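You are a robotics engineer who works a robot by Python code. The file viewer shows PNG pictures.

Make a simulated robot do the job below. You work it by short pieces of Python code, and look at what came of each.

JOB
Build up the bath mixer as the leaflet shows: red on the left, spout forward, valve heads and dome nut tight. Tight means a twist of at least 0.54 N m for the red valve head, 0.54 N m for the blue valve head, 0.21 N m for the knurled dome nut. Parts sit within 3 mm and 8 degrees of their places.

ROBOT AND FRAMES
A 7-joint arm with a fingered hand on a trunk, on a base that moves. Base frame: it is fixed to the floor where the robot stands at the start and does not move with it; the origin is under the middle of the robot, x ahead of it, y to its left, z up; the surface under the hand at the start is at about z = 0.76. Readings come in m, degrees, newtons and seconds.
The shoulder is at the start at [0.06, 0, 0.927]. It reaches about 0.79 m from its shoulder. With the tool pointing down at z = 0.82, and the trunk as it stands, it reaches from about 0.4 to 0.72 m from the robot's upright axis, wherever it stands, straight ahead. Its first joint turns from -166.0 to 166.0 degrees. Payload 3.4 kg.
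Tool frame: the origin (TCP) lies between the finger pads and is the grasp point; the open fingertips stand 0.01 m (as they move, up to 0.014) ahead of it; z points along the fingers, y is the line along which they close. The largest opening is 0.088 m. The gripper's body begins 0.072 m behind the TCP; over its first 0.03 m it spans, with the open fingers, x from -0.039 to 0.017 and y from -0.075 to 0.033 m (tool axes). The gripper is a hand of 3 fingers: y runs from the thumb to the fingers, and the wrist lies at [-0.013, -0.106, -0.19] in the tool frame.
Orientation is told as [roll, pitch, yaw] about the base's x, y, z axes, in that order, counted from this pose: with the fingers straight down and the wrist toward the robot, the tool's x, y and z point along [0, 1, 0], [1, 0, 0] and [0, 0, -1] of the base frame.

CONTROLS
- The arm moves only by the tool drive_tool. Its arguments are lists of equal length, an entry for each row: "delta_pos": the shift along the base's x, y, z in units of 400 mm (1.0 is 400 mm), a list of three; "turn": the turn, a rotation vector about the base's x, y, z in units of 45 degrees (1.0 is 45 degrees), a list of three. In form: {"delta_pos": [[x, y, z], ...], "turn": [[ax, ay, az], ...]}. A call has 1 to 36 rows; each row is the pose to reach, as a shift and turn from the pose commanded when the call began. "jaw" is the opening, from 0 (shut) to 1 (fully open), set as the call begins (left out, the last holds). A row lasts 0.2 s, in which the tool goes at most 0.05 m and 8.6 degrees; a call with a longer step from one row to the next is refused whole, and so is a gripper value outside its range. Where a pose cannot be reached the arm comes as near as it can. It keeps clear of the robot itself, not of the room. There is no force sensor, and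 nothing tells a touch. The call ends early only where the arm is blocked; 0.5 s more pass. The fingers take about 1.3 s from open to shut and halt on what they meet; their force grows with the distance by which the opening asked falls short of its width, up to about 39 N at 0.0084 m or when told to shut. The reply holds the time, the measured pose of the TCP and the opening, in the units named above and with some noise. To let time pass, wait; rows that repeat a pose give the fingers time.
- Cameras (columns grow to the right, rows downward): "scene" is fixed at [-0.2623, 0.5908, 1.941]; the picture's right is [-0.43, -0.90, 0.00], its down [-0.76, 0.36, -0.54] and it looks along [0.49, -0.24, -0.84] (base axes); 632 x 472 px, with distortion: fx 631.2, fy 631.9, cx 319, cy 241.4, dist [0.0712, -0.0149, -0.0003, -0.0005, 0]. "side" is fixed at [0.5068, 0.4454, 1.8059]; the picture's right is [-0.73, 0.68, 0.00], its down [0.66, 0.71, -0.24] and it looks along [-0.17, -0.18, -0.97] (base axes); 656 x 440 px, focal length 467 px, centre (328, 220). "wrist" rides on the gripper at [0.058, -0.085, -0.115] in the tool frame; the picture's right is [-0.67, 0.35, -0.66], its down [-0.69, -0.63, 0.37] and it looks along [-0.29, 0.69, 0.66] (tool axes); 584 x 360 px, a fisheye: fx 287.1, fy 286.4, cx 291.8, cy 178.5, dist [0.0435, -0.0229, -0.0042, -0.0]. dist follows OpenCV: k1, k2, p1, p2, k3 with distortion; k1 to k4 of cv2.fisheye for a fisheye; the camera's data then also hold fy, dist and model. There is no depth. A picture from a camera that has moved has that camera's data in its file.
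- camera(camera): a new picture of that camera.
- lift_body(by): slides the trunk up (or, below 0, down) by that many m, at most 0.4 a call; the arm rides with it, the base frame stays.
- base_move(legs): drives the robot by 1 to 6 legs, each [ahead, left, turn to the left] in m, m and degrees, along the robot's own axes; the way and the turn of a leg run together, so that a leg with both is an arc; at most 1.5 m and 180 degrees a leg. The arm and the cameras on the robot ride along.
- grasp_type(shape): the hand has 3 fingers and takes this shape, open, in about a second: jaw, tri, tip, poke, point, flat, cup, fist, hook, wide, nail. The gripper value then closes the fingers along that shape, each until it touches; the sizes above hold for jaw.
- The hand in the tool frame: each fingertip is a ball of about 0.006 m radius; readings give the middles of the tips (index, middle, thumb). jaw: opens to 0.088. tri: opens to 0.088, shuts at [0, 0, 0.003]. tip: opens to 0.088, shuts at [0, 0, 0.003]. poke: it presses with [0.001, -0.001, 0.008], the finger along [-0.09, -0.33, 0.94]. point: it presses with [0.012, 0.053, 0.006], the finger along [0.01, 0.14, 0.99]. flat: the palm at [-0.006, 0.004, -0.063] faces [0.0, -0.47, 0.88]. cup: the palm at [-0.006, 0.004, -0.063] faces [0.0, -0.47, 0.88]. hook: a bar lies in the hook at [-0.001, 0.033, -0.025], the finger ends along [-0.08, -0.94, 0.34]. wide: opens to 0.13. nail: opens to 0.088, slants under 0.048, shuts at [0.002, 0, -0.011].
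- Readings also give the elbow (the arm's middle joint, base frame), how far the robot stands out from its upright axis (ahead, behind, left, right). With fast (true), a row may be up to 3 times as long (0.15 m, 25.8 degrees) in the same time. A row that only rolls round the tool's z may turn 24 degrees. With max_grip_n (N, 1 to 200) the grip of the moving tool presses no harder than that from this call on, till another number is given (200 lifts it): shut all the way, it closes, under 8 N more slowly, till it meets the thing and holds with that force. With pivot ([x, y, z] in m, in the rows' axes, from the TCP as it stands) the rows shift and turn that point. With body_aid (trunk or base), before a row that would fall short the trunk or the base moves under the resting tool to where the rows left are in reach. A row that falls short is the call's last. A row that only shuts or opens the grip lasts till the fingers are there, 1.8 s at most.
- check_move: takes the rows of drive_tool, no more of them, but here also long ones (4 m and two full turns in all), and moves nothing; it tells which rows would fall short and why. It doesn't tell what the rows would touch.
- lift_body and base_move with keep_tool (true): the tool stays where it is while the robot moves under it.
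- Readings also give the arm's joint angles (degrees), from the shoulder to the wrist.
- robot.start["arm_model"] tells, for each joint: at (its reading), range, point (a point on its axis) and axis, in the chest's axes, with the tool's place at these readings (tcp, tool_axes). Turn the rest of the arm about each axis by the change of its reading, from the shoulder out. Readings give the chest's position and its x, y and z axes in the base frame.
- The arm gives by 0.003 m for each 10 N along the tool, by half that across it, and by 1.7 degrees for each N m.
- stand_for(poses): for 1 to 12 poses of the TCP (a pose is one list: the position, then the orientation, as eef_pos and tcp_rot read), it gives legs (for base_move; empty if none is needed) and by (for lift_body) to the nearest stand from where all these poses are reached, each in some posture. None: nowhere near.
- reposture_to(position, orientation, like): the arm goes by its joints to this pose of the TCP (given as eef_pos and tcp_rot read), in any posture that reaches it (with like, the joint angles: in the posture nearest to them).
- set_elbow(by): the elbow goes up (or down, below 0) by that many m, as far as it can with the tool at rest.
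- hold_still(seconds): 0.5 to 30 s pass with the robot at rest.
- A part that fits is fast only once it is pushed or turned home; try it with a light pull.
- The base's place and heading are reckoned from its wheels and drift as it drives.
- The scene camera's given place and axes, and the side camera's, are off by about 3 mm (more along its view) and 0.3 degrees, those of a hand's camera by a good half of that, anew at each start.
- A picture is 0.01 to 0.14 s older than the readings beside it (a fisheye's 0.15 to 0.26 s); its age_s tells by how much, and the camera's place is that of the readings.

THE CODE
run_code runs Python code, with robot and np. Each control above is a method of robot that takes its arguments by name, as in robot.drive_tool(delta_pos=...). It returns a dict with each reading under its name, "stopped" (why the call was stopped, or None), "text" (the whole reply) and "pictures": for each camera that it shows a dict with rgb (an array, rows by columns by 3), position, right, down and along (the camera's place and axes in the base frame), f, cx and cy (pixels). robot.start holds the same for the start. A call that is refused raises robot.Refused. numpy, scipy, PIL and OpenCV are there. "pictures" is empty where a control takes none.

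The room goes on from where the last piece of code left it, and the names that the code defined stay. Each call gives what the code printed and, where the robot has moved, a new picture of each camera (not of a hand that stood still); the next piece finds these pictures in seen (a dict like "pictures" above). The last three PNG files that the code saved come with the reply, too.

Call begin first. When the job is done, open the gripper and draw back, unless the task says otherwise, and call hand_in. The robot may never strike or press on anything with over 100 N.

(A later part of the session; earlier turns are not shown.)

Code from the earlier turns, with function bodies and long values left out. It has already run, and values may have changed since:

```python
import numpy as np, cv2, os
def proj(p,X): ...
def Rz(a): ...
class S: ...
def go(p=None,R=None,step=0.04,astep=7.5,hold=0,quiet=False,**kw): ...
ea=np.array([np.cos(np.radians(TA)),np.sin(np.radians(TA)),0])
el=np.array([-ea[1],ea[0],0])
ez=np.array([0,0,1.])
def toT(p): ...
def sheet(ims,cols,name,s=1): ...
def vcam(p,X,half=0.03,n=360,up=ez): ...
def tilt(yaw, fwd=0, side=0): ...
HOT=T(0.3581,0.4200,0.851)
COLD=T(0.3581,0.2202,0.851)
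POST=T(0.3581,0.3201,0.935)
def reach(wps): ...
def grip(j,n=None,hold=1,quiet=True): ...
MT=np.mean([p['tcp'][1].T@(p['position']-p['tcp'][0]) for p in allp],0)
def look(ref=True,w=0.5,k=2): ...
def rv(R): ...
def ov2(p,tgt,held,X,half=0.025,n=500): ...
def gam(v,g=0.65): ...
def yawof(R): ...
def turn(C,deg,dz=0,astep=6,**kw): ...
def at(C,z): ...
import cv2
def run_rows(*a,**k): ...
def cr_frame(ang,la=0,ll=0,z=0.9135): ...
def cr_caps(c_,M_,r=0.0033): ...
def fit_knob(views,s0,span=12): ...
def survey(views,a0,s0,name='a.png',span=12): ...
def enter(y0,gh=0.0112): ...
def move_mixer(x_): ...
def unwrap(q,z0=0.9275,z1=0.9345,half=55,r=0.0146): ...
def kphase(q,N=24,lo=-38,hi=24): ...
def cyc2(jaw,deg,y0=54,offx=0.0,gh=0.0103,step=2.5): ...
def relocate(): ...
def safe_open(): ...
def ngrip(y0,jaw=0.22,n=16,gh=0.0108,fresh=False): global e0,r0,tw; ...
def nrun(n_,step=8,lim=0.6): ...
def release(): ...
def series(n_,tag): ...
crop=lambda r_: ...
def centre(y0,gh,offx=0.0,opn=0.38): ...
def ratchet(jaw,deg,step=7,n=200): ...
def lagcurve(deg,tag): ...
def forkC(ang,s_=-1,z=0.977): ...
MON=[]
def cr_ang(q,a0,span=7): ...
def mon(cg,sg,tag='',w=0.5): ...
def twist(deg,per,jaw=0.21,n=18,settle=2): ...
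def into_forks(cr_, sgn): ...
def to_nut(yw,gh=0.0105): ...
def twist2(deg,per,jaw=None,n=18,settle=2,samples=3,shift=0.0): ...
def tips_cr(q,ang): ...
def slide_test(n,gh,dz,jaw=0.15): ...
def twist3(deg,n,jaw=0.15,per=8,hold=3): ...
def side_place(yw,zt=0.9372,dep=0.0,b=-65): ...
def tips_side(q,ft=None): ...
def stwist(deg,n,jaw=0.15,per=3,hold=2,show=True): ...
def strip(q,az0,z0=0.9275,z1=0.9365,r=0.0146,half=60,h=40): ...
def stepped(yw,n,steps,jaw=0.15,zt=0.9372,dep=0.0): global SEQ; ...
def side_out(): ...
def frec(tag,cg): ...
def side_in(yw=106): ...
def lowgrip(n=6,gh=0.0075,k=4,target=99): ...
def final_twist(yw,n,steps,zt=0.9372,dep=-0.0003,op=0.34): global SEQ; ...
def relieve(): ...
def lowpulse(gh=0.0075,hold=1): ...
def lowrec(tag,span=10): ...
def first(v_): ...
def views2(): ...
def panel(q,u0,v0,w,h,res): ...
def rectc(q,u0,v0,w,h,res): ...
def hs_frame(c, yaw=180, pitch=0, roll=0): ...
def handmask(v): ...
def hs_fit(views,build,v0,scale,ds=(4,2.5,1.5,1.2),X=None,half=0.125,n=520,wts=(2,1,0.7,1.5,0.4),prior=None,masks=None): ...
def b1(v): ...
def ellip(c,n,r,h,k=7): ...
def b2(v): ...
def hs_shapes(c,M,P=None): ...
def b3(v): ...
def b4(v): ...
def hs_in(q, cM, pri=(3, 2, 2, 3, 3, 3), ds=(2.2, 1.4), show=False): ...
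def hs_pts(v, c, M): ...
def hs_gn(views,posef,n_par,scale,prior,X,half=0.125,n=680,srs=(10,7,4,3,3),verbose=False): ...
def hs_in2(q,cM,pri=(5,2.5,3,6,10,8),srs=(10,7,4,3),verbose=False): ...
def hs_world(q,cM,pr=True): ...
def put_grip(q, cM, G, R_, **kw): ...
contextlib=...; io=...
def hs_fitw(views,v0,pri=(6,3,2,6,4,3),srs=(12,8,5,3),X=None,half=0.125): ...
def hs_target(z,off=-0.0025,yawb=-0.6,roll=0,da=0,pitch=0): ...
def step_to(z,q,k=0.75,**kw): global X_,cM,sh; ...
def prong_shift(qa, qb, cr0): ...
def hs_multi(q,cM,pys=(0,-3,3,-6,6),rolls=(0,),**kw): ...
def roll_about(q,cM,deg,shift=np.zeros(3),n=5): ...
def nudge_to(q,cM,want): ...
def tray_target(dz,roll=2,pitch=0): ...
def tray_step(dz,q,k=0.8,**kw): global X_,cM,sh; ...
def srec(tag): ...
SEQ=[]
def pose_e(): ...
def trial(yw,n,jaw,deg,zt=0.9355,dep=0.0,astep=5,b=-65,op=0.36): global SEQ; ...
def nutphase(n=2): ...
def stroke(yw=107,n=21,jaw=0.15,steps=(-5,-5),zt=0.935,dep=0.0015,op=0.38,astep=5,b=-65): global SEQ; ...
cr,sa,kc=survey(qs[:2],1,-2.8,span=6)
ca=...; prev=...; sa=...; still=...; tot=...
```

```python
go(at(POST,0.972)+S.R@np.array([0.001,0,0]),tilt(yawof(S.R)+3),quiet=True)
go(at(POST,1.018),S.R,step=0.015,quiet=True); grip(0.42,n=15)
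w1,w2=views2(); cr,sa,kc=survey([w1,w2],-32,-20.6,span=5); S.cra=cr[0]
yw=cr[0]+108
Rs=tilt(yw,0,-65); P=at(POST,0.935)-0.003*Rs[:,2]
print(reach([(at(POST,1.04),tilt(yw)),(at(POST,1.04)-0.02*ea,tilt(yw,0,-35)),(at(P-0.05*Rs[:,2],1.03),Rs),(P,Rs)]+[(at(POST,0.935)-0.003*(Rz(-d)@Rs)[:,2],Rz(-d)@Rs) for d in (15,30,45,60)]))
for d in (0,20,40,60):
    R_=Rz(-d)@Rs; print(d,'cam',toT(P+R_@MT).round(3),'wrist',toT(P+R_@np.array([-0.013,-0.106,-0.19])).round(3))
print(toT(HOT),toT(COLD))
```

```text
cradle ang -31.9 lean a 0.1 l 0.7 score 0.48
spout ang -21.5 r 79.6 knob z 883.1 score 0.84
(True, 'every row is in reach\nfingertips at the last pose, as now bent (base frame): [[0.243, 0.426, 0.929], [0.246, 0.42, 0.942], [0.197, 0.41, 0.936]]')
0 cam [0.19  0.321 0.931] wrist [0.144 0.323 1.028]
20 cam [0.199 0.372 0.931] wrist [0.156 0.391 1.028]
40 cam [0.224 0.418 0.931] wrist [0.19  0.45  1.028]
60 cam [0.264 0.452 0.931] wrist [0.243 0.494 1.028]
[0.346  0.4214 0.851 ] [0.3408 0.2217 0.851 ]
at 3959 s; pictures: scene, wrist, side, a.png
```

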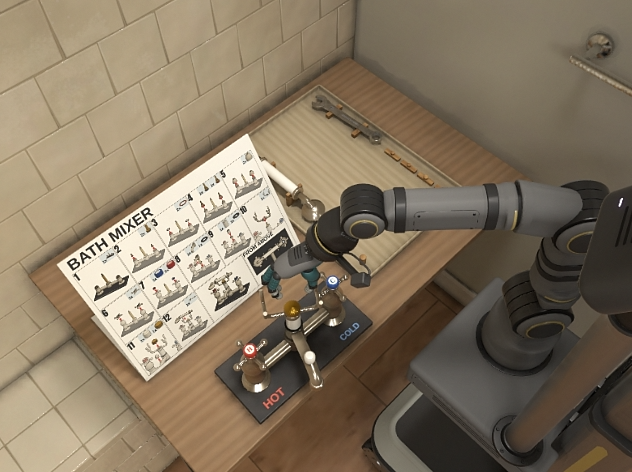

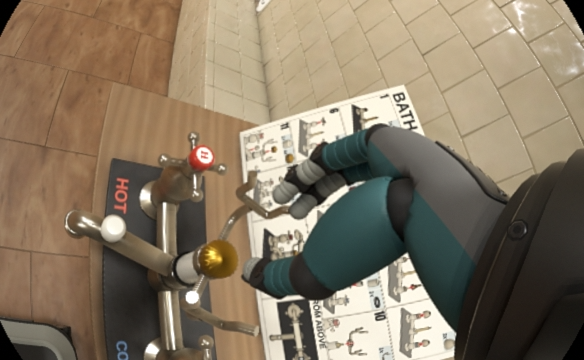

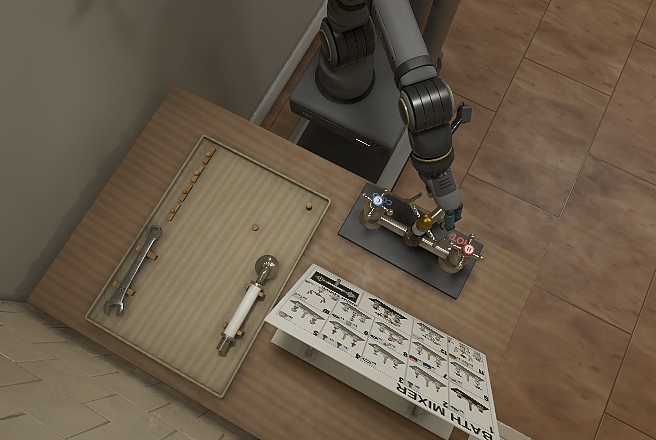

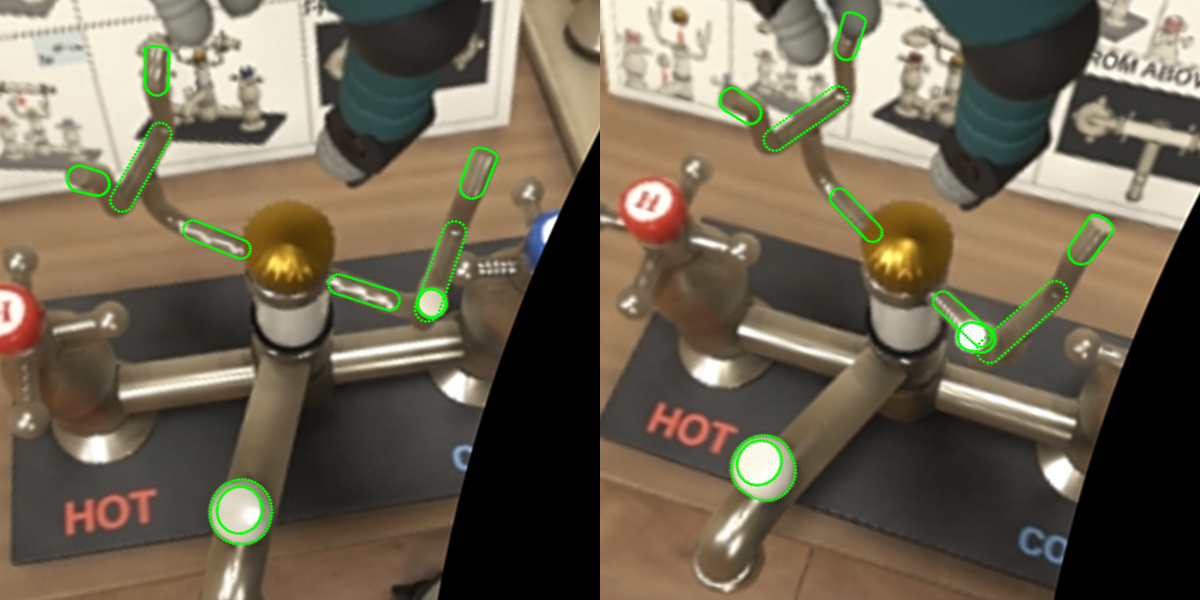

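```python
def tipsT(q):
    ft=np.array(S.last['fingertips']); c_=q['tool'][1].T@(at(POST,S.nz)-q['tool'][0]); d_=(ft-c_)*1000
    return 'tips rel nut x %s y %s r %s'%(d_[:,0].round(1),d_[:,1].round(1),np.hypot(d_[:,0],d_[:,1]).round(1))
def pose_t():
    q=look(k=3); e_=S.R.T@(q['tool'][0]-S.p)*1000
    return q,np.r_[rv(q['tool'][1]@S.R.T)[2],e_]
print(S.nz)
y0=15
print(reach([(at(POST,1.015),tilt(y0)),(at(POST,0.938),tilt(y0)),(at(POST,0.938),tilt(y0-30))])[0])
q=enter(y0,0.0125); q=centre(y0,0.0112)
q0_,e0=pose_t(); print('free',tipsT(q0_),'phase %.1f'%kphase(q0_)[0])
grip(0.15,n=18,hold=3); q1_,e1=pose_t(); print('closed',(e1-e0).round(2),'open',S.last['opening'],tipsT(q1_),'phase %.1f'%kphase(q1_)[0])
for d_ in (-4,-4):
    turn(at(POST,0),d_,astep=4); q2_,e2=pose_t(); print(d_,(e2-e0).round(2),'open',S.last['opening'],tipsT(q2_),'phase %.1f'%kphase(q2_)[0])
grip(0.38,hold=2); q3_,e3=pose_t(); print('spring-back',(e2-e3).round(2),'= %.2f N m'%((e2[0]-e3[0])/1.7),'phase %.1f'%kphase(q3_)[0],'cr',cr_ang(q3_,cr[0],4))
sheet([gam(vcam(q_,at(POST,0.94),0.04,500),0.6) for q_ in (q0_,q1_,q2_)],3,'a.png')
```

```text
0.9265
True
open: nut z 926.62 x 0.0 s 0.56
phase 5.3 (0.028) nut z 926.4 x 0.1 post in tool [ 0.4  0.6 11.1]
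free tips rel nut x [ 6.5 -7.3 -0.4] y [ 22.4  21.1 -23.9] r [23.3 22.4 23.9] phase 5.4
closed [ 0.07  0.14 -0.95  0.19] open 0.0236 tips rel nut x [ 7.6 -8.3  0.2] y [ 15.1  15.8 -20.6] r [16.9 17.8 20.6] phase 4.8
-4 [ 0.    0.25 -1.04  0.24] open 0.0229 tips rel nut x [ 7.7 -7.6 -1. ] y [ 15.1  15.1 -19.7] r [16.9 16.8 19.8] phase 5.6
-4 [ 0.12  0.31 -0.74 -0.22] open 0.0216 tips rel nut x [ 7.8 -6.9 -2.2] y [ 15.3  16.5 -18.4] r [17.2 17.9 18.5] phase 5.5
spring-back [ 0.3   0.71 -0.36 -0.24] = 0.18 N m phase 5.4 cr (np.float64(-32.86736559137), np.float64(0.49128451347351076))
at 3975 s; pictures: scene, wrist, side, a.png
```

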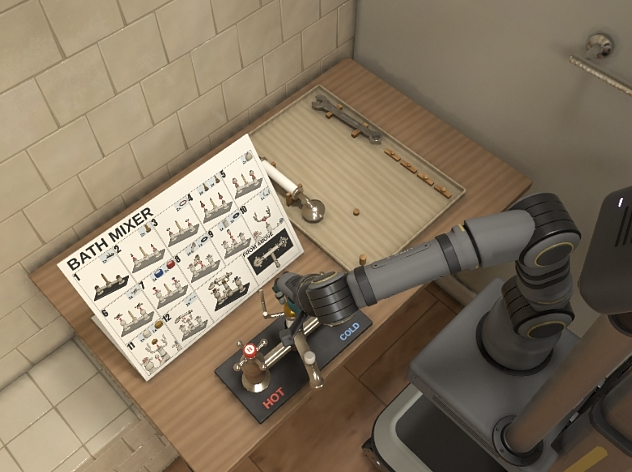

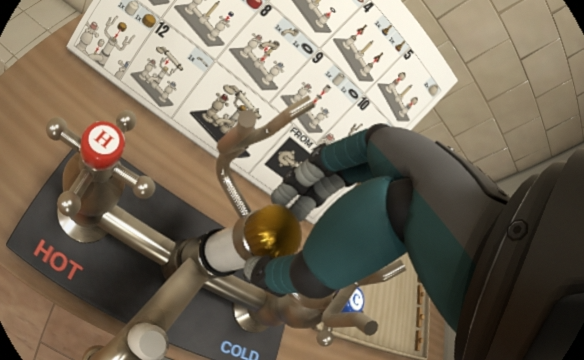

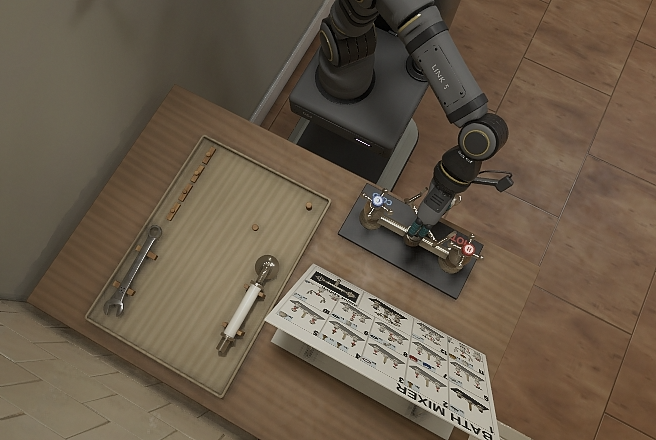

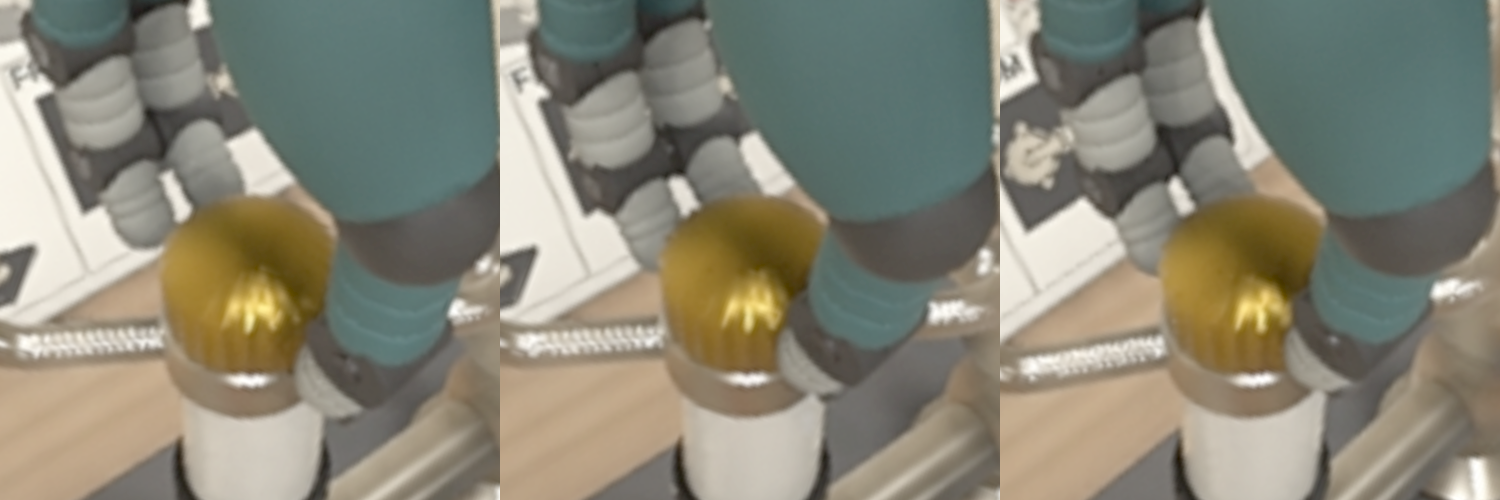

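```python
def top_twist(y0,n,nsteps,deg=2.5,dx=0.0005,gh=0.0112,offx=0.0,lim=3.8,jaw=0.15,dz=0.0):
    global SEQ
    centre(y0,gh,offx)
    q0_,e0=pose_t(); print('free',tipsT(q0_),'phase %.1f'%kphase(q0_)[0])
    grip(jaw,n=n,hold=3); q1_,e1=pose_t(); print('closed',(e1-e0).round(2),'open',S.last['opening'],tipsT(q1_),'phase %.1f'%kphase(q1_)[0]); SEQ=[q0_,q1_]; e2=e1
    c_=at(POST,0)
    for k in range(nsteps):
        Q=Rz(-deg); R_=Q@S.R; run_rows([(c_+Q@(S.p-c_)-R_[:,0]*dx+dz*ez,R_)],True)
        q2_,e2=pose_t(); SEQ.append(q2_); print(-(k+1)*deg,(e2-e0).round(2),'open',S.last['opening'],tipsT(q2_),'phase %.1f'%kphase(q2_)[0])
        if abs(S.last['fingertips'][2][0])*1000>lim or abs(e2[1]-e0[1])>3: print('stop'); break
    grip(0.40,hold=2); q3_,e3=pose_t(); SEQ.append(q3_)
    print('spring-back',(e2-e3).round(2),'= %.2f N m'%((e2[0]-e3[0])/1.7),'phase %.1f'%kphase(q3_)[0],'cr %.1f'%cr_ang(q3_,S.cra,4)[0]); return (e2[0]-e3[0])/1.7
top_twist(17,26,5)
sheet([gam(vcam(q_,at(POST,0.94),0.04,400),0.6) for q_ in SEQ],4,'a.png')
```

```text
phase 5.4 (0.022) nut z 926.2 x 0.1 post in tool [-0.1  0.5 11.3]
free tips rel nut x [ 7.3 -6.4 -0.3] y [ 21.4  22.2 -24.5] r [22.6 23.1 24.5] phase 5.3
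closed [ 0.17  0.38 -0.63  0.18] open 0.0204 tips rel nut x [ 8.  -7.5  0. ] y [ 15.   16.1 -18.8] r [17.  17.8 18.8] phase 4.6
-2.5 [ 0.42  1.11 -0.83  0.1 ] open 0.0202 tips rel nut x [ 8.3 -7.2  0.3] y [ 14.8  15.9 -19. ] r [17.  17.5 19. ] phase 5.0
-5.0 [ 0.54  1.54 -0.93  0.01] open 0.02 tips rel nut x [ 8.2 -7.3 -1.6] y [ 14.8  15.9 -20. ] r [16.9 17.4 20.1] phase 5.2
-7.5 [ 0.57  0.48 -0.76 -0.13] open 0.0183 tips rel nut x [ 8.2 -9.  -2.1] y [ 14.9  14.6 -19.2] r [17.  17.2 19.3] phase 5.4
-10.0 [ 0.57  1.5  -0.68  0.01] open 0.0187 tips rel nut x [ 7.6 -8.5 -2.5] y [ 15.3  14.7 -19.6] r [17.1 17.  19.7] phase 5.5
-12.5 [ 0.79  2.15 -0.74 -0.07] open 0.0182 tips rel nut x [ 6.7 -7.3 -1.5] y [ 14.2  14.9 -19.2] r [15.7 16.5 19.3] phase 5.8
spring-back [ 0.66  2.66 -0.1   0.51] = 0.39 N m phase 5.5 cr -32.9
at 3987 s; pictures: scene, wrist, side, a.png
```

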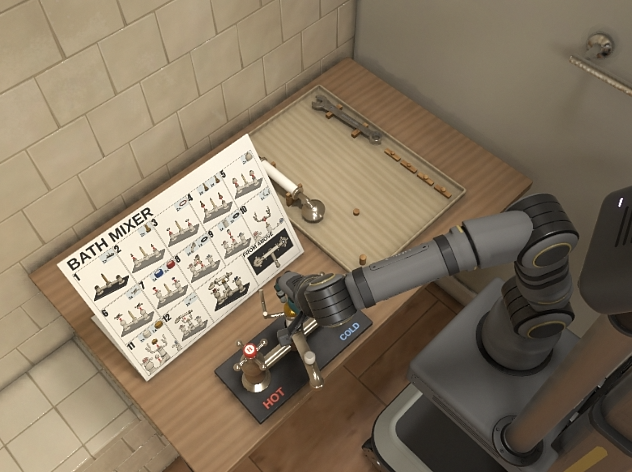

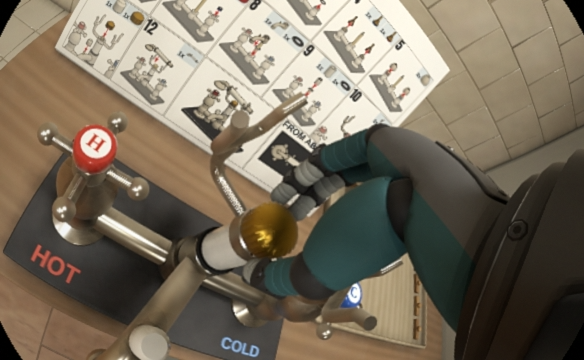

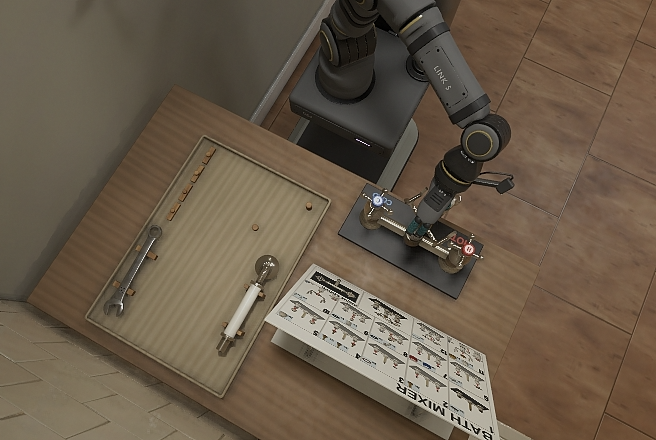

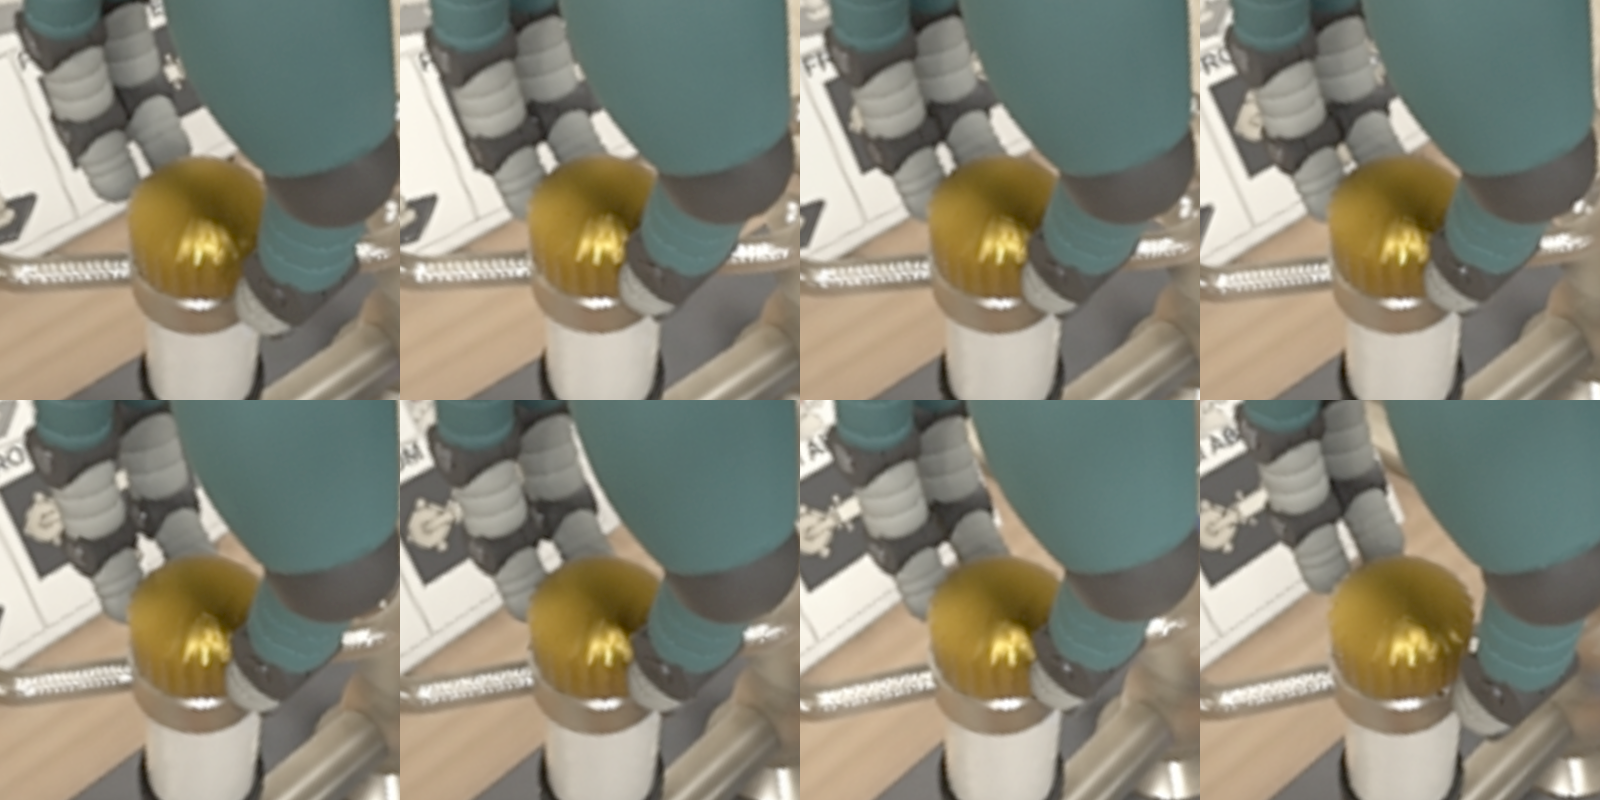

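```python
go(at(POST,0.975),S.R,step=0.012,quiet=True); go(at(POST,1.015),S.R,step=0.02,quiet=True)
S.sa=-21.5
q,ca,sa=into_forks(-32,+1)
for d in (1.5,1.5,1.5,1.5,2,2):
    turn(at(POST,0),d,astep=0.75)
    q,ca,sa=mon(max(ca,yawof(S.R)-114),sa,'t',w=0.5)
```

```text
in yaw 76.7 lag -0.06 (read 0.12 -> 0.12) tilt [0.29 0.12] e [-0.9 -0.3  0.1] | cradle -31.8 (0.48) spout -21.4 phase 5.3 (0.025) | tips x [ 6.7 -6.  -0.8] y [ 46.9  48.6 -49.3]
off yaw 80.3 lag -0.27 (read -0.39 -> -0.29) tilt [0.2  0.08] e [-0.7 -0.6 -0.7] | cradle -31.8 (0.49) spout -20.9 phase 4.7 (0.024) | tips x [ 6.7 -6.  -0.8] y [ 46.9  48.6 -49.3]
t yaw 81.8 lag -0.19 (read -0.29 -> -0.29) tilt [ 0.18 -0.04] e [-0.9 -0.4 -0.1] | cradle -31.0 (0.50) spout -20.6 phase 5.8 (0.026) | tips x [ 6.7 -6.  -0.8] y [ 46.9  48.6 -49.3]
t yaw 83.3 lag -0.20 (read -0.18 -> -0.18) tilt [0.29 0.35] e [-1.  -0.  -0.4] | cradle -29.5 (0.49) spout -20.0 phase -7.4 (0.022) | tips x [ 6.7 -6.  -0.8] y [ 46.9  48.6 -49.3]
t yaw 84.8 lag -0.23 (read -0.18 -> -0.18) tilt [0.17 0.24] e [-1.   0.4  0.2] | cradle -28.0 (0.49) spout -19.3 phase -7.3 (0.026) | tips x [ 6.7 -6.   0.3] y [ 46.9  48.6 -49.1]
t yaw 86.3 lag -0.20 (read -0.19 -> -0.19) tilt [0.12 0.1 ] e [-0.7 -0.5  0.2] | cradle -27.0 (0.49) spout -18.0 phase -6.0 (0.019) | tips x [ 6.7 -6.   0.3] y [ 46.9  48.6 -49.1]
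t yaw 88.3 lag -0.25 (read -0.19 -> -0.09) tilt [0.12 0.02] e [-0.9  0.1 -0.4] | cradle -25.0 (0.47) spout -16.3 phase -4.0 (0.021) | tips x [ 6.7 -6.   0.3] y [ 46.9  48.6 -49.1]
t yaw 90.3 lag -0.11 (read -0.08 -> -0.08) tilt [0.16 0.13] e [-1.2  0.4 -0.4] | cradle -23.0 (0.48) spout -14.3 phase -1.4 (0.020) | tips x [ 6.7 -6.   0.3] y [ 46.9  48.6 -49.1]
at 4006 s; pictures: scene, wrist, side
```

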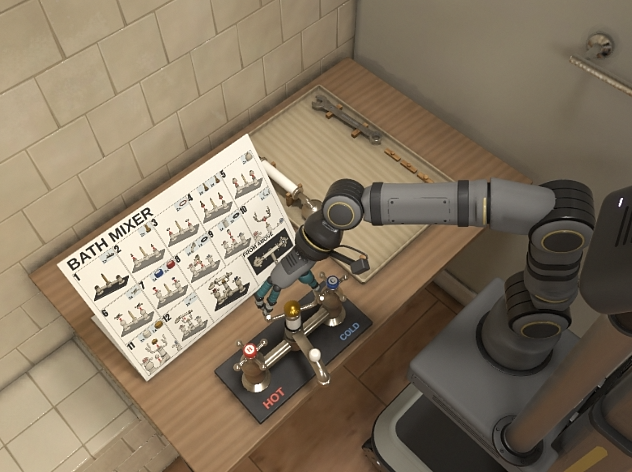

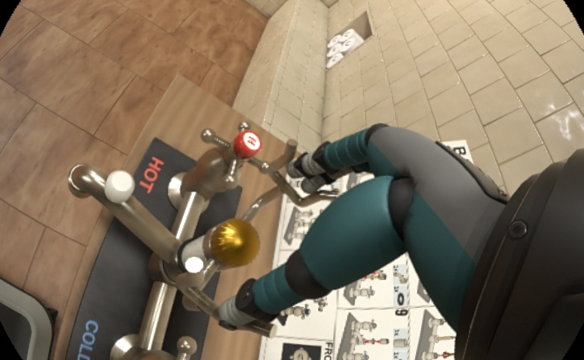

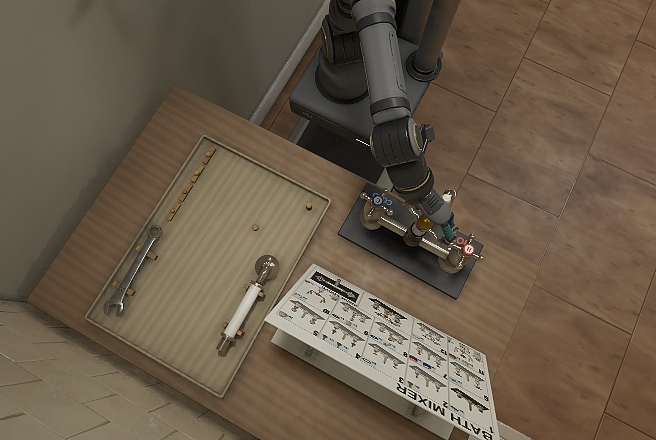

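```python
def out_of_forks(sgn):
    go(at(POST,0.972)+S.R@np.array([0.001*sgn,0,0])*0,tilt(yawof(S.R)-sgn*3),quiet=True)
    go(at(POST,1.018),S.R,step=0.015,quiet=True); grip(0.42,n=15)
out_of_forks(+1); S.cra=-23
def top_seq(y0,n,degs,dxk=0.0002,gh=0.0112,lim=4.0,jaw=0.15):
    global SEQ
    centre(y0,gh,0.0)
    inf=lambda q:'thumb x %.1f phase %.1f cr %.1f'%(S.last['fingertips'][2][0]*1000,kphase(q)[0],cr_ang(q,S.cra,5)[0])
    q0_,e0=pose_t(); print('free',inf(q0_))
    grip(jaw,n=n,hold=3); q1_,e1=pose_t(); print('closed',(e1-e0).round(2),inf(q1_)); SEQ=[q0_,q1_]; e2=e1
    c_=at(POST,0); tot=0
    for d_ in degs:
        Q=Rz(d_); R_=Q@S.R; run_rows([(c_+Q@(S.p-c_)+R_[:,0]*dxk*d_,R_)],True); tot+=d_
        q2_,e2=pose_t(); SEQ.append(q2_); S.cra=cr_ang(q2_,S.cra,5)[0]; print(tot,(e2-e0).round(2),inf(q2_))
        if abs(S.last['fingertips'][2][0])*1000>lim or abs(e2[1]-e0[1])>3: print('stop'); break
    grip(0.40,hold=2); q3_,e3=pose_t(); SEQ.append(q3_)
    print('spring-back',(e2-e3).round(2),'= %.2f N m'%((e2[0]-e3[0])/1.7),inf(q3_)); return (e2[0]-e3[0])/1.7
q=enter(20,0.0125)
top_seq(20,22,[2.5,2.5,2.5],dxk=0)
top_seq(28,22,[-2.5]*6,dxk=0)
```

```text
open: nut z 926.38 x 0.1 s 0.52
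phase -0.3 (0.019) nut z 926.5 x 0.1 post in tool [-0.6  0.4 11.2]
free thumb x 0.1 phase -0.0 cr -23.2
closed [-0.02  0.47 -0.78  0.25] thumb x 1.1 phase -0.2 cr -23.0
2.5 [-0.34  0.26 -0.75  0.17] thumb x 1.1 phase 0.5 cr -23.0
5.0 [-0.47  0.36 -0.75  0.16] thumb x 2.1 phase 0.7 cr -23.0
7.5 [-0.57  0.52 -0.83  0.18] thumb x 2.1 phase 1.6 cr -22.8
spring-back [-0.34  0.67 -0.85  0.52] = -0.20 N m thumb x 0.7 phase 0.4 cr -22.8
phase -0.0 (0.019) nut z 926.7 x 0.2 post in tool [ 0.3  0.5 11.3]
free thumb x 0.7 phase 0.2 cr -22.8
closed [ 0.07  0.41 -0.84  0.23] thumb x 0.5 phase -0.2 cr -22.8
-2.5 [-0.09  0.81 -0.93  0.32] thumb x -1.6 phase -0.0 cr -22.5
-5.0 [ 0.15  1.03 -0.93  0.27] thumb x -1.6 phase 0.2 cr -22.8
-7.5 [ 0.22  1.14 -0.9   0.33] thumb x -1.6 phase -0.1 cr -22.5
-10.0 [ 0.4   0.77 -0.91  0.03] thumb x -1.6 phase -0.4 cr -23.2
-12.5 [ 0.3   0.48 -0.84 -0.02] thumb x -1.6 phase -0.8 cr -23.8
-15.0 [ 0.39  1.32 -0.38 -0.01] thumb x 3.5 phase -0.8 cr -24.2
spring-back [ 0.53  0.93 -0.82 -0.1 ] = 0.31 N m thumb x -0.6 phase -1.2 cr -24.5
at 4039 s; pictures: scene, wrist, side
```

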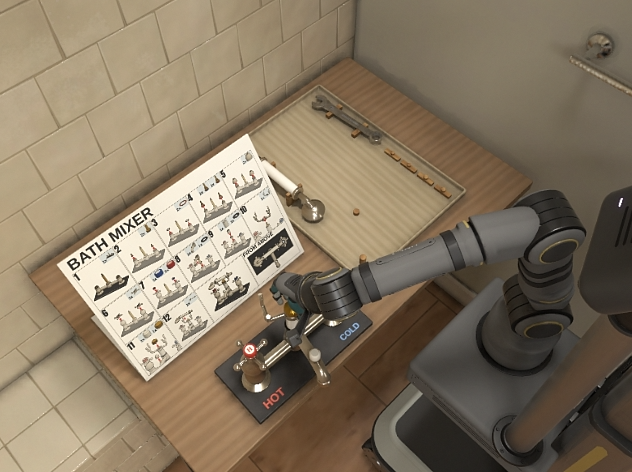

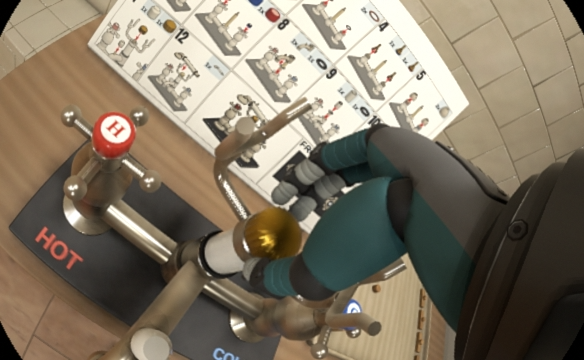

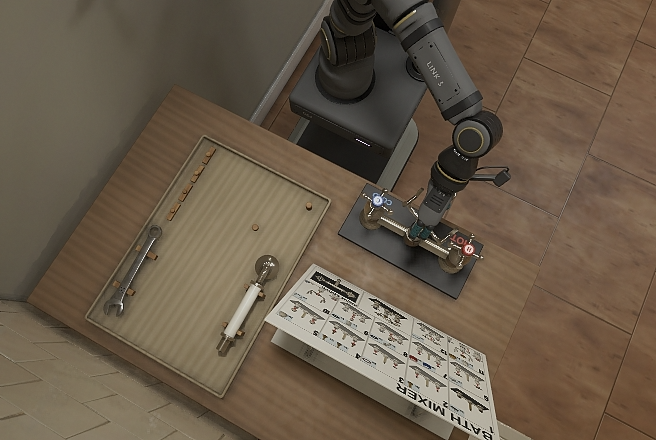

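```python
go(at(POST,0.975),S.R,step=0.012,quiet=True); go(at(POST,1.018),S.R,step=0.02,quiet=True)
print(S.last['joint angles'])
for ys in ([40,0,-20,-40,-60,-80],[40,80,120,140,160,175]):
    print(ys,reach([(at(POST,0.99),tilt(y)) for y in ys])[1][:420]); print()
print([ (j['range']) for j in robot.start['arm_model']['joints']] if 'joints' in robot.start['arm_model'] else robot.start['arm_model'].keys())
```

```text
[-46.9, 5.8, 13.7, 86.6, -36.3, 74.1, 71.9]
[40, 0, -20, -40, -60, -80] would fall short: row 5, 6 (row 5: joint 6 at its end (1 is at the shoulder); short by 0.0 m and 5.0 degrees; the last pose is in reach with the trunk moved by 0.15 m; with body_aid the robot looks for a place from which the rows are in reach)
fingertips at the last pose, as now bent (base frame): [[0.233, 0.394, 0.986], [0.218, 0.392, 0.986], [0.217, 0.44, 0.987]]

[40, 80, 120, 140, 160, 175] every row is in reach
fingertips at the last pose, as now bent (base frame): [[0.198, 0.41, 0.986], [0.199, 0.425, 0.986], [0.246, 0.414, 0.987]]

dict_keys(['at', 'range', 'point', 'axis', 'slides', 'tcp', 'tool_axes'])
at 4041 s; pictures: scene, wrist, side
```

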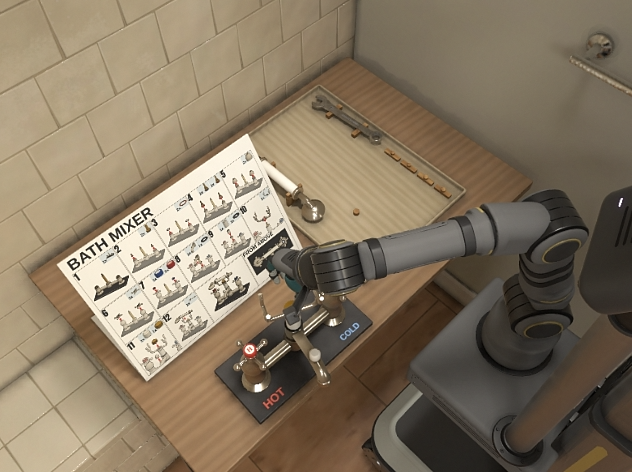

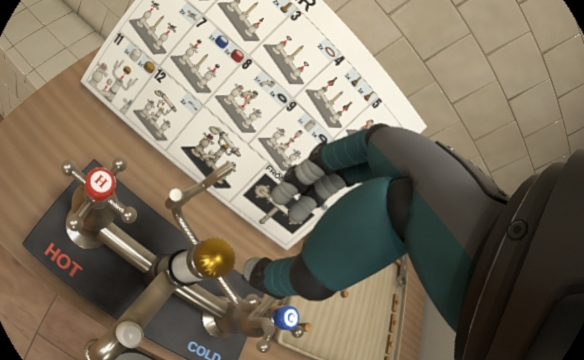

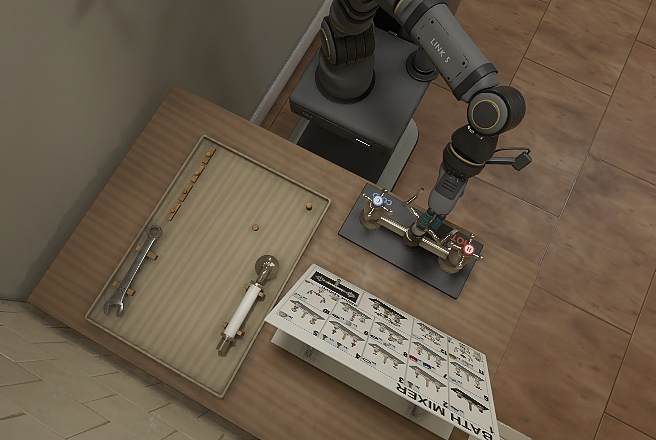

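```python
def mon2(cg,sg,tag='',w=0.5,span=8):
    q=look(w=w,k=2)
    with contextlib.redirect_stdout(io.StringIO()): sa,kc_=fit_knob([q],sg,span)
    ca_,cs_=cr_ang(q,cg,4); ph,am,_=kphase(q); ft=np.array(S.last['fingertips'])*1000; lag=rv(q['tool'][1]@S.R.T)
    print(tag,'yaw %.1f lag %.2f lm %d | cradle %.1f (%.2f) spout %.1f phase %.1f (%.3f) | tips x %s'%(yawof(S.R),lag[2],q['nlm'],ca_,cs_,sa,ph,am,ft[:,0].round(1)),S.last['stopped'] or '')
    return q,ca_,sa
S.sa=-14.5
q,ca,sa=into_forks(-24.3,-1)
for k in range(9):
    turn(at(POST,0),-7,astep=2)
    q,ca,sa=mon2(yawof(S.R)-103,sa-3.5,'t')
    if sa<-35: break
sheet([gam(ov2(q,cr_caps(*cr_frame(ca,0.3,0.7)),[],at(POST,0.92),0.13,800),0.8)],1,'a.png')
```

```text
in yaw 84.4 lag -0.16 (read -0.09 -> -0.09) tilt [-0.08 -0.08] e [-0.7 -0.8 -0. ] | cradle -24.6 (0.51) spout -14.3 phase -3.2 (0.022) | tips x [ 8.1 -7.  -0.4] y [ 47.5  48.3 -48.3]
off yaw 80.8 lag 0.03 (read 0.01 -> 0.11) tilt [ 0.45 -0.18] e [-0.6 -0.4 -0.6] | cradle -24.6 (0.57) spout -14.3 phase -2.4 (0.024) | tips x [ 7.1 -7.  -0.4] y [ 47.8  48.3 -48.3]
t yaw 73.8 lag 0.12 lm 41 | cradle -30.4 (0.55) spout -15.8 phase 7.1 (0.022) | tips x [ 7.8 -7.  -0.4] 
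t yaw 66.8 lag -0.03 lm 63 | cradle -37.4 (0.53) spout -17.3 phase 5.5 (0.024) | tips x [ 7.8 -7.1 -1.2] 
t yaw 59.8 lag 0.05 lm 78 | cradle -43.9 (0.48) spout -19.2 phase 5.0 (0.024) | tips x [ 7.8 -7.6 -1.2] 
t yaw 52.8 lag 0.01 lm 87 | cradle -52.9 (0.47) spout -21.1 phase 5.1 (0.017) | tips x [ 7.8 -6.9 -1.2] 
t yaw 45.8 lag 0.05 lm 95 | cradle -59.4 (0.46) spout -23.2 phase 5.1 (0.018) | tips x [ 7.8 -7.6 -1.2] 
t yaw 38.8 lag -0.01 lm 100 | cradle -66.7 (0.45) spout -25.2 phase 5.3 (0.016) | tips x [ 7.8 -7.6 -1.2] 
t yaw 31.8 lag 0.02 lm 106 | cradle -73.9 (0.42) spout -27.0 phase 5.4 (0.015) | tips x [ 7.8 -6.5 -1.2] 
t yaw 24.8 lag 0.09 lm 109 | cradle -80.2 (0.41) spout -28.9 phase 5.8 (0.015) | tips x [ 7.8 -6.8 -1.2] 
t yaw 17.8 lag -0.09 lm 116 | cradle -86.7 (0.44) spout -30.7 phase 6.3 (0.012) | tips x [ 7.8 -6.6 -1.2]
at 4070 s; pictures: scene, wrist, side, a.png
```

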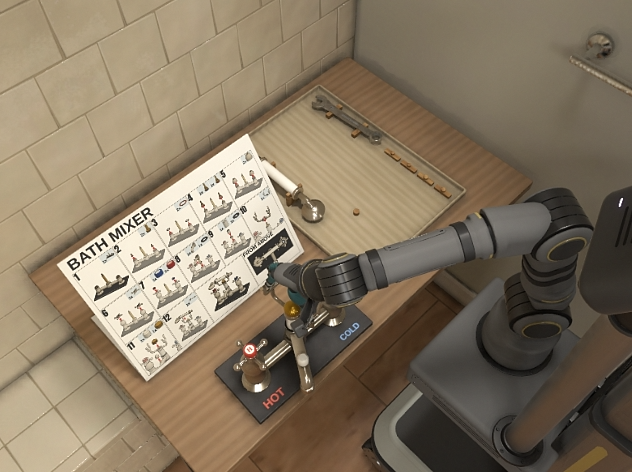

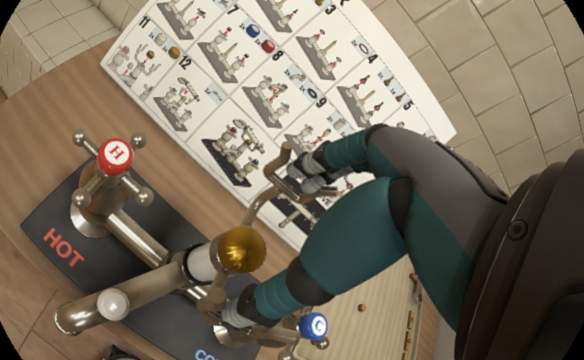

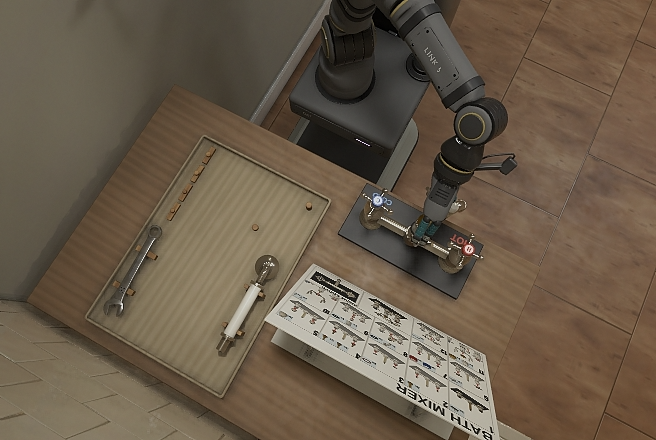

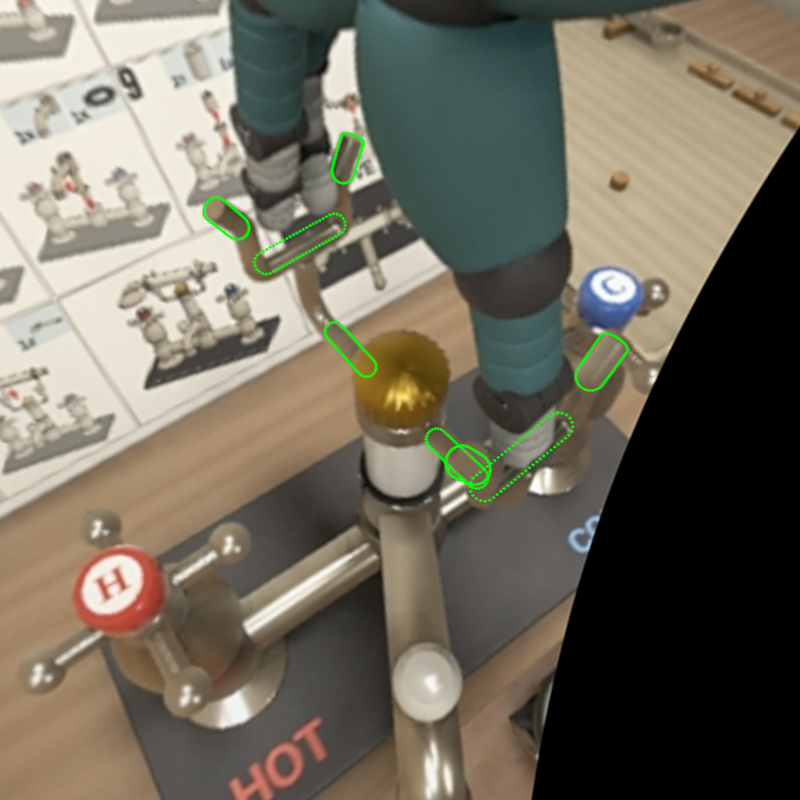

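```python
turn(at(POST,0),-7,astep=2); qa_,ea_=pose_t(); fa=np.array(S.last['fingertips'])[:,0]*1000
qb_,eb_=pose_t()
grip(0.66,hold=2); qc_,ec_=pose_t(); print('spring-back',(ea_-ec_).round(2),(eb_-ec_).round(2),'= %.2f N m'%((ea_[0]-ec_[0])/1.7),fa,np.array(S.last['fingertips'])[:,0]*1000)
q,ca,sa=mon2(yawof(S.R)-104,sa-2,'t')
turn(at(POST,0),4,astep=2); grip(0.96,n=200,hold=2); q,ca,sa=mon2(ca,sa,'reopen')
```

```text
spring-back [ 0.14  0.19 -0.13 -0.43] [ 0.13  0.19 -0.18 -0.29] = 0.08 N m [ 7.8 -6.7 -1.2] [ 6.8 -7.4  0.1]
t yaw 10.8 lag -0.08 lm 122 | cradle -94.2 (0.47) spout -36.6 phase 6.4 (0.011) | tips x [ 6.8 -7.4 -0.1] 
reopen yaw 14.8 lag -0.10 lm 119 | cradle -92.2 (0.47) spout -35.1 phase -7.2 (0.018) | tips x [ 7.4 -6.9  0.2]
at 4081 s; pictures: scene, wrist, side
```

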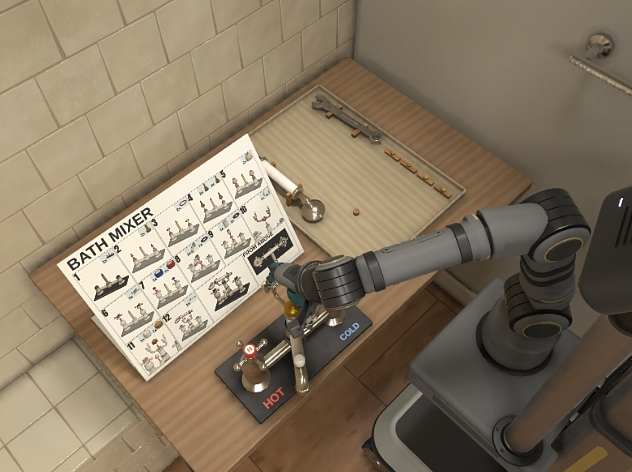

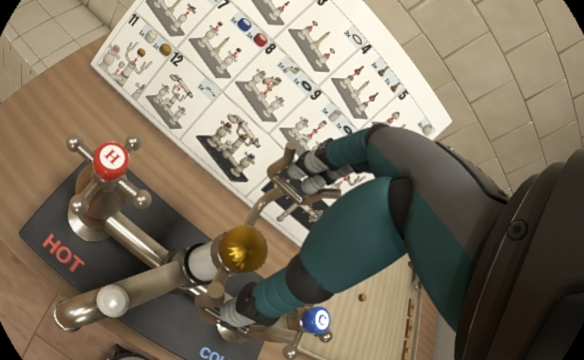

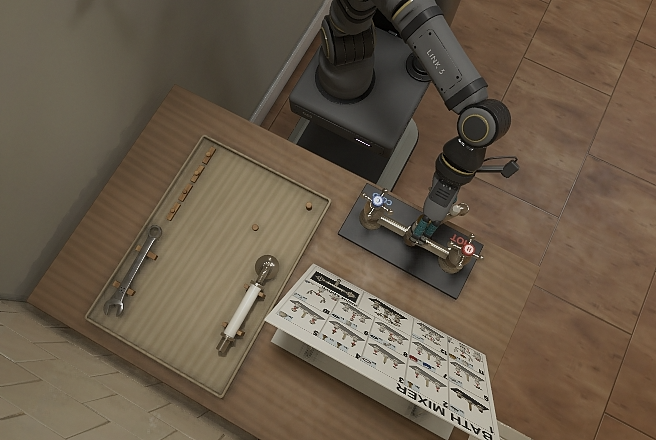

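```python
go(at(POST,1.018),S.R,step=0.015,quiet=True); grip(0.42,n=15)
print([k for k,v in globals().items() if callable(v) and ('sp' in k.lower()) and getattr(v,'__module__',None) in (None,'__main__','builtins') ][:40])
w1,w2=views2(); cr,sa,kc=survey([w1,w2],-92,-35,span=5)
go(at(POST,1.02)-0.06*ea+0.05*el,tilt(75),quiet=True); w3=look(w=0.7)
u_=-(np.cos(np.radians(sa))*ea+np.sin(np.radians(sa))*el)
def prof(q,u_,res=0.0002):
    r_,z_=np.meshgrid(np.arange(0,0.15,res),np.arange(0.92,0.78,-res)); W=at(POST,0)+r_[...,None]*u_+z_[...,None]*ez
    uv=proj(q,W.reshape(-1,3)).reshape(r_.shape+(2,)).astype(np.float32); im=cv2.remap(np.ascontiguousarray(q['rgb']),uv[...,0],uv[...,1],cv2.INTER_CUBIC)
    for r in range(0,150,10): cv2.line(im,(int(r/1000/res),0),(int(r/1000/res),im.shape[0]),(0,255,255),1) if r%20==0 else None; cv2.putText(im,str(r),(int(r/1000/res)+2,12),0,0.4,(255,255,0),1)
    for z in range(780,921,20): cv2.line(im,(0,int((0.92-z/1000)/res)),(im.shape[1],int((0.92-z/1000)/res)),(0,255,255),1); cv2.putText(im,str(z),(2,int((0.92-z/1000)/res)-2),0,0.4,(255,255,0),1)
    return im
sheet([prof(w2,u_),prof(w3,u_)],2,'b.png')
```

```text
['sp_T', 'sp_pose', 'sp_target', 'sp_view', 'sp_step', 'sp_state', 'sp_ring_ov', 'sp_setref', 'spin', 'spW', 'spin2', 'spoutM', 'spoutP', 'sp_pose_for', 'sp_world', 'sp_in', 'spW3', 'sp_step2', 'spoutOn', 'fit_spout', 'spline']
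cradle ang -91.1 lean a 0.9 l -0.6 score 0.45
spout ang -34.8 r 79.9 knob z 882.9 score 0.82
at 4090 s; pictures: scene, wrist, side, a.png, b.png
```

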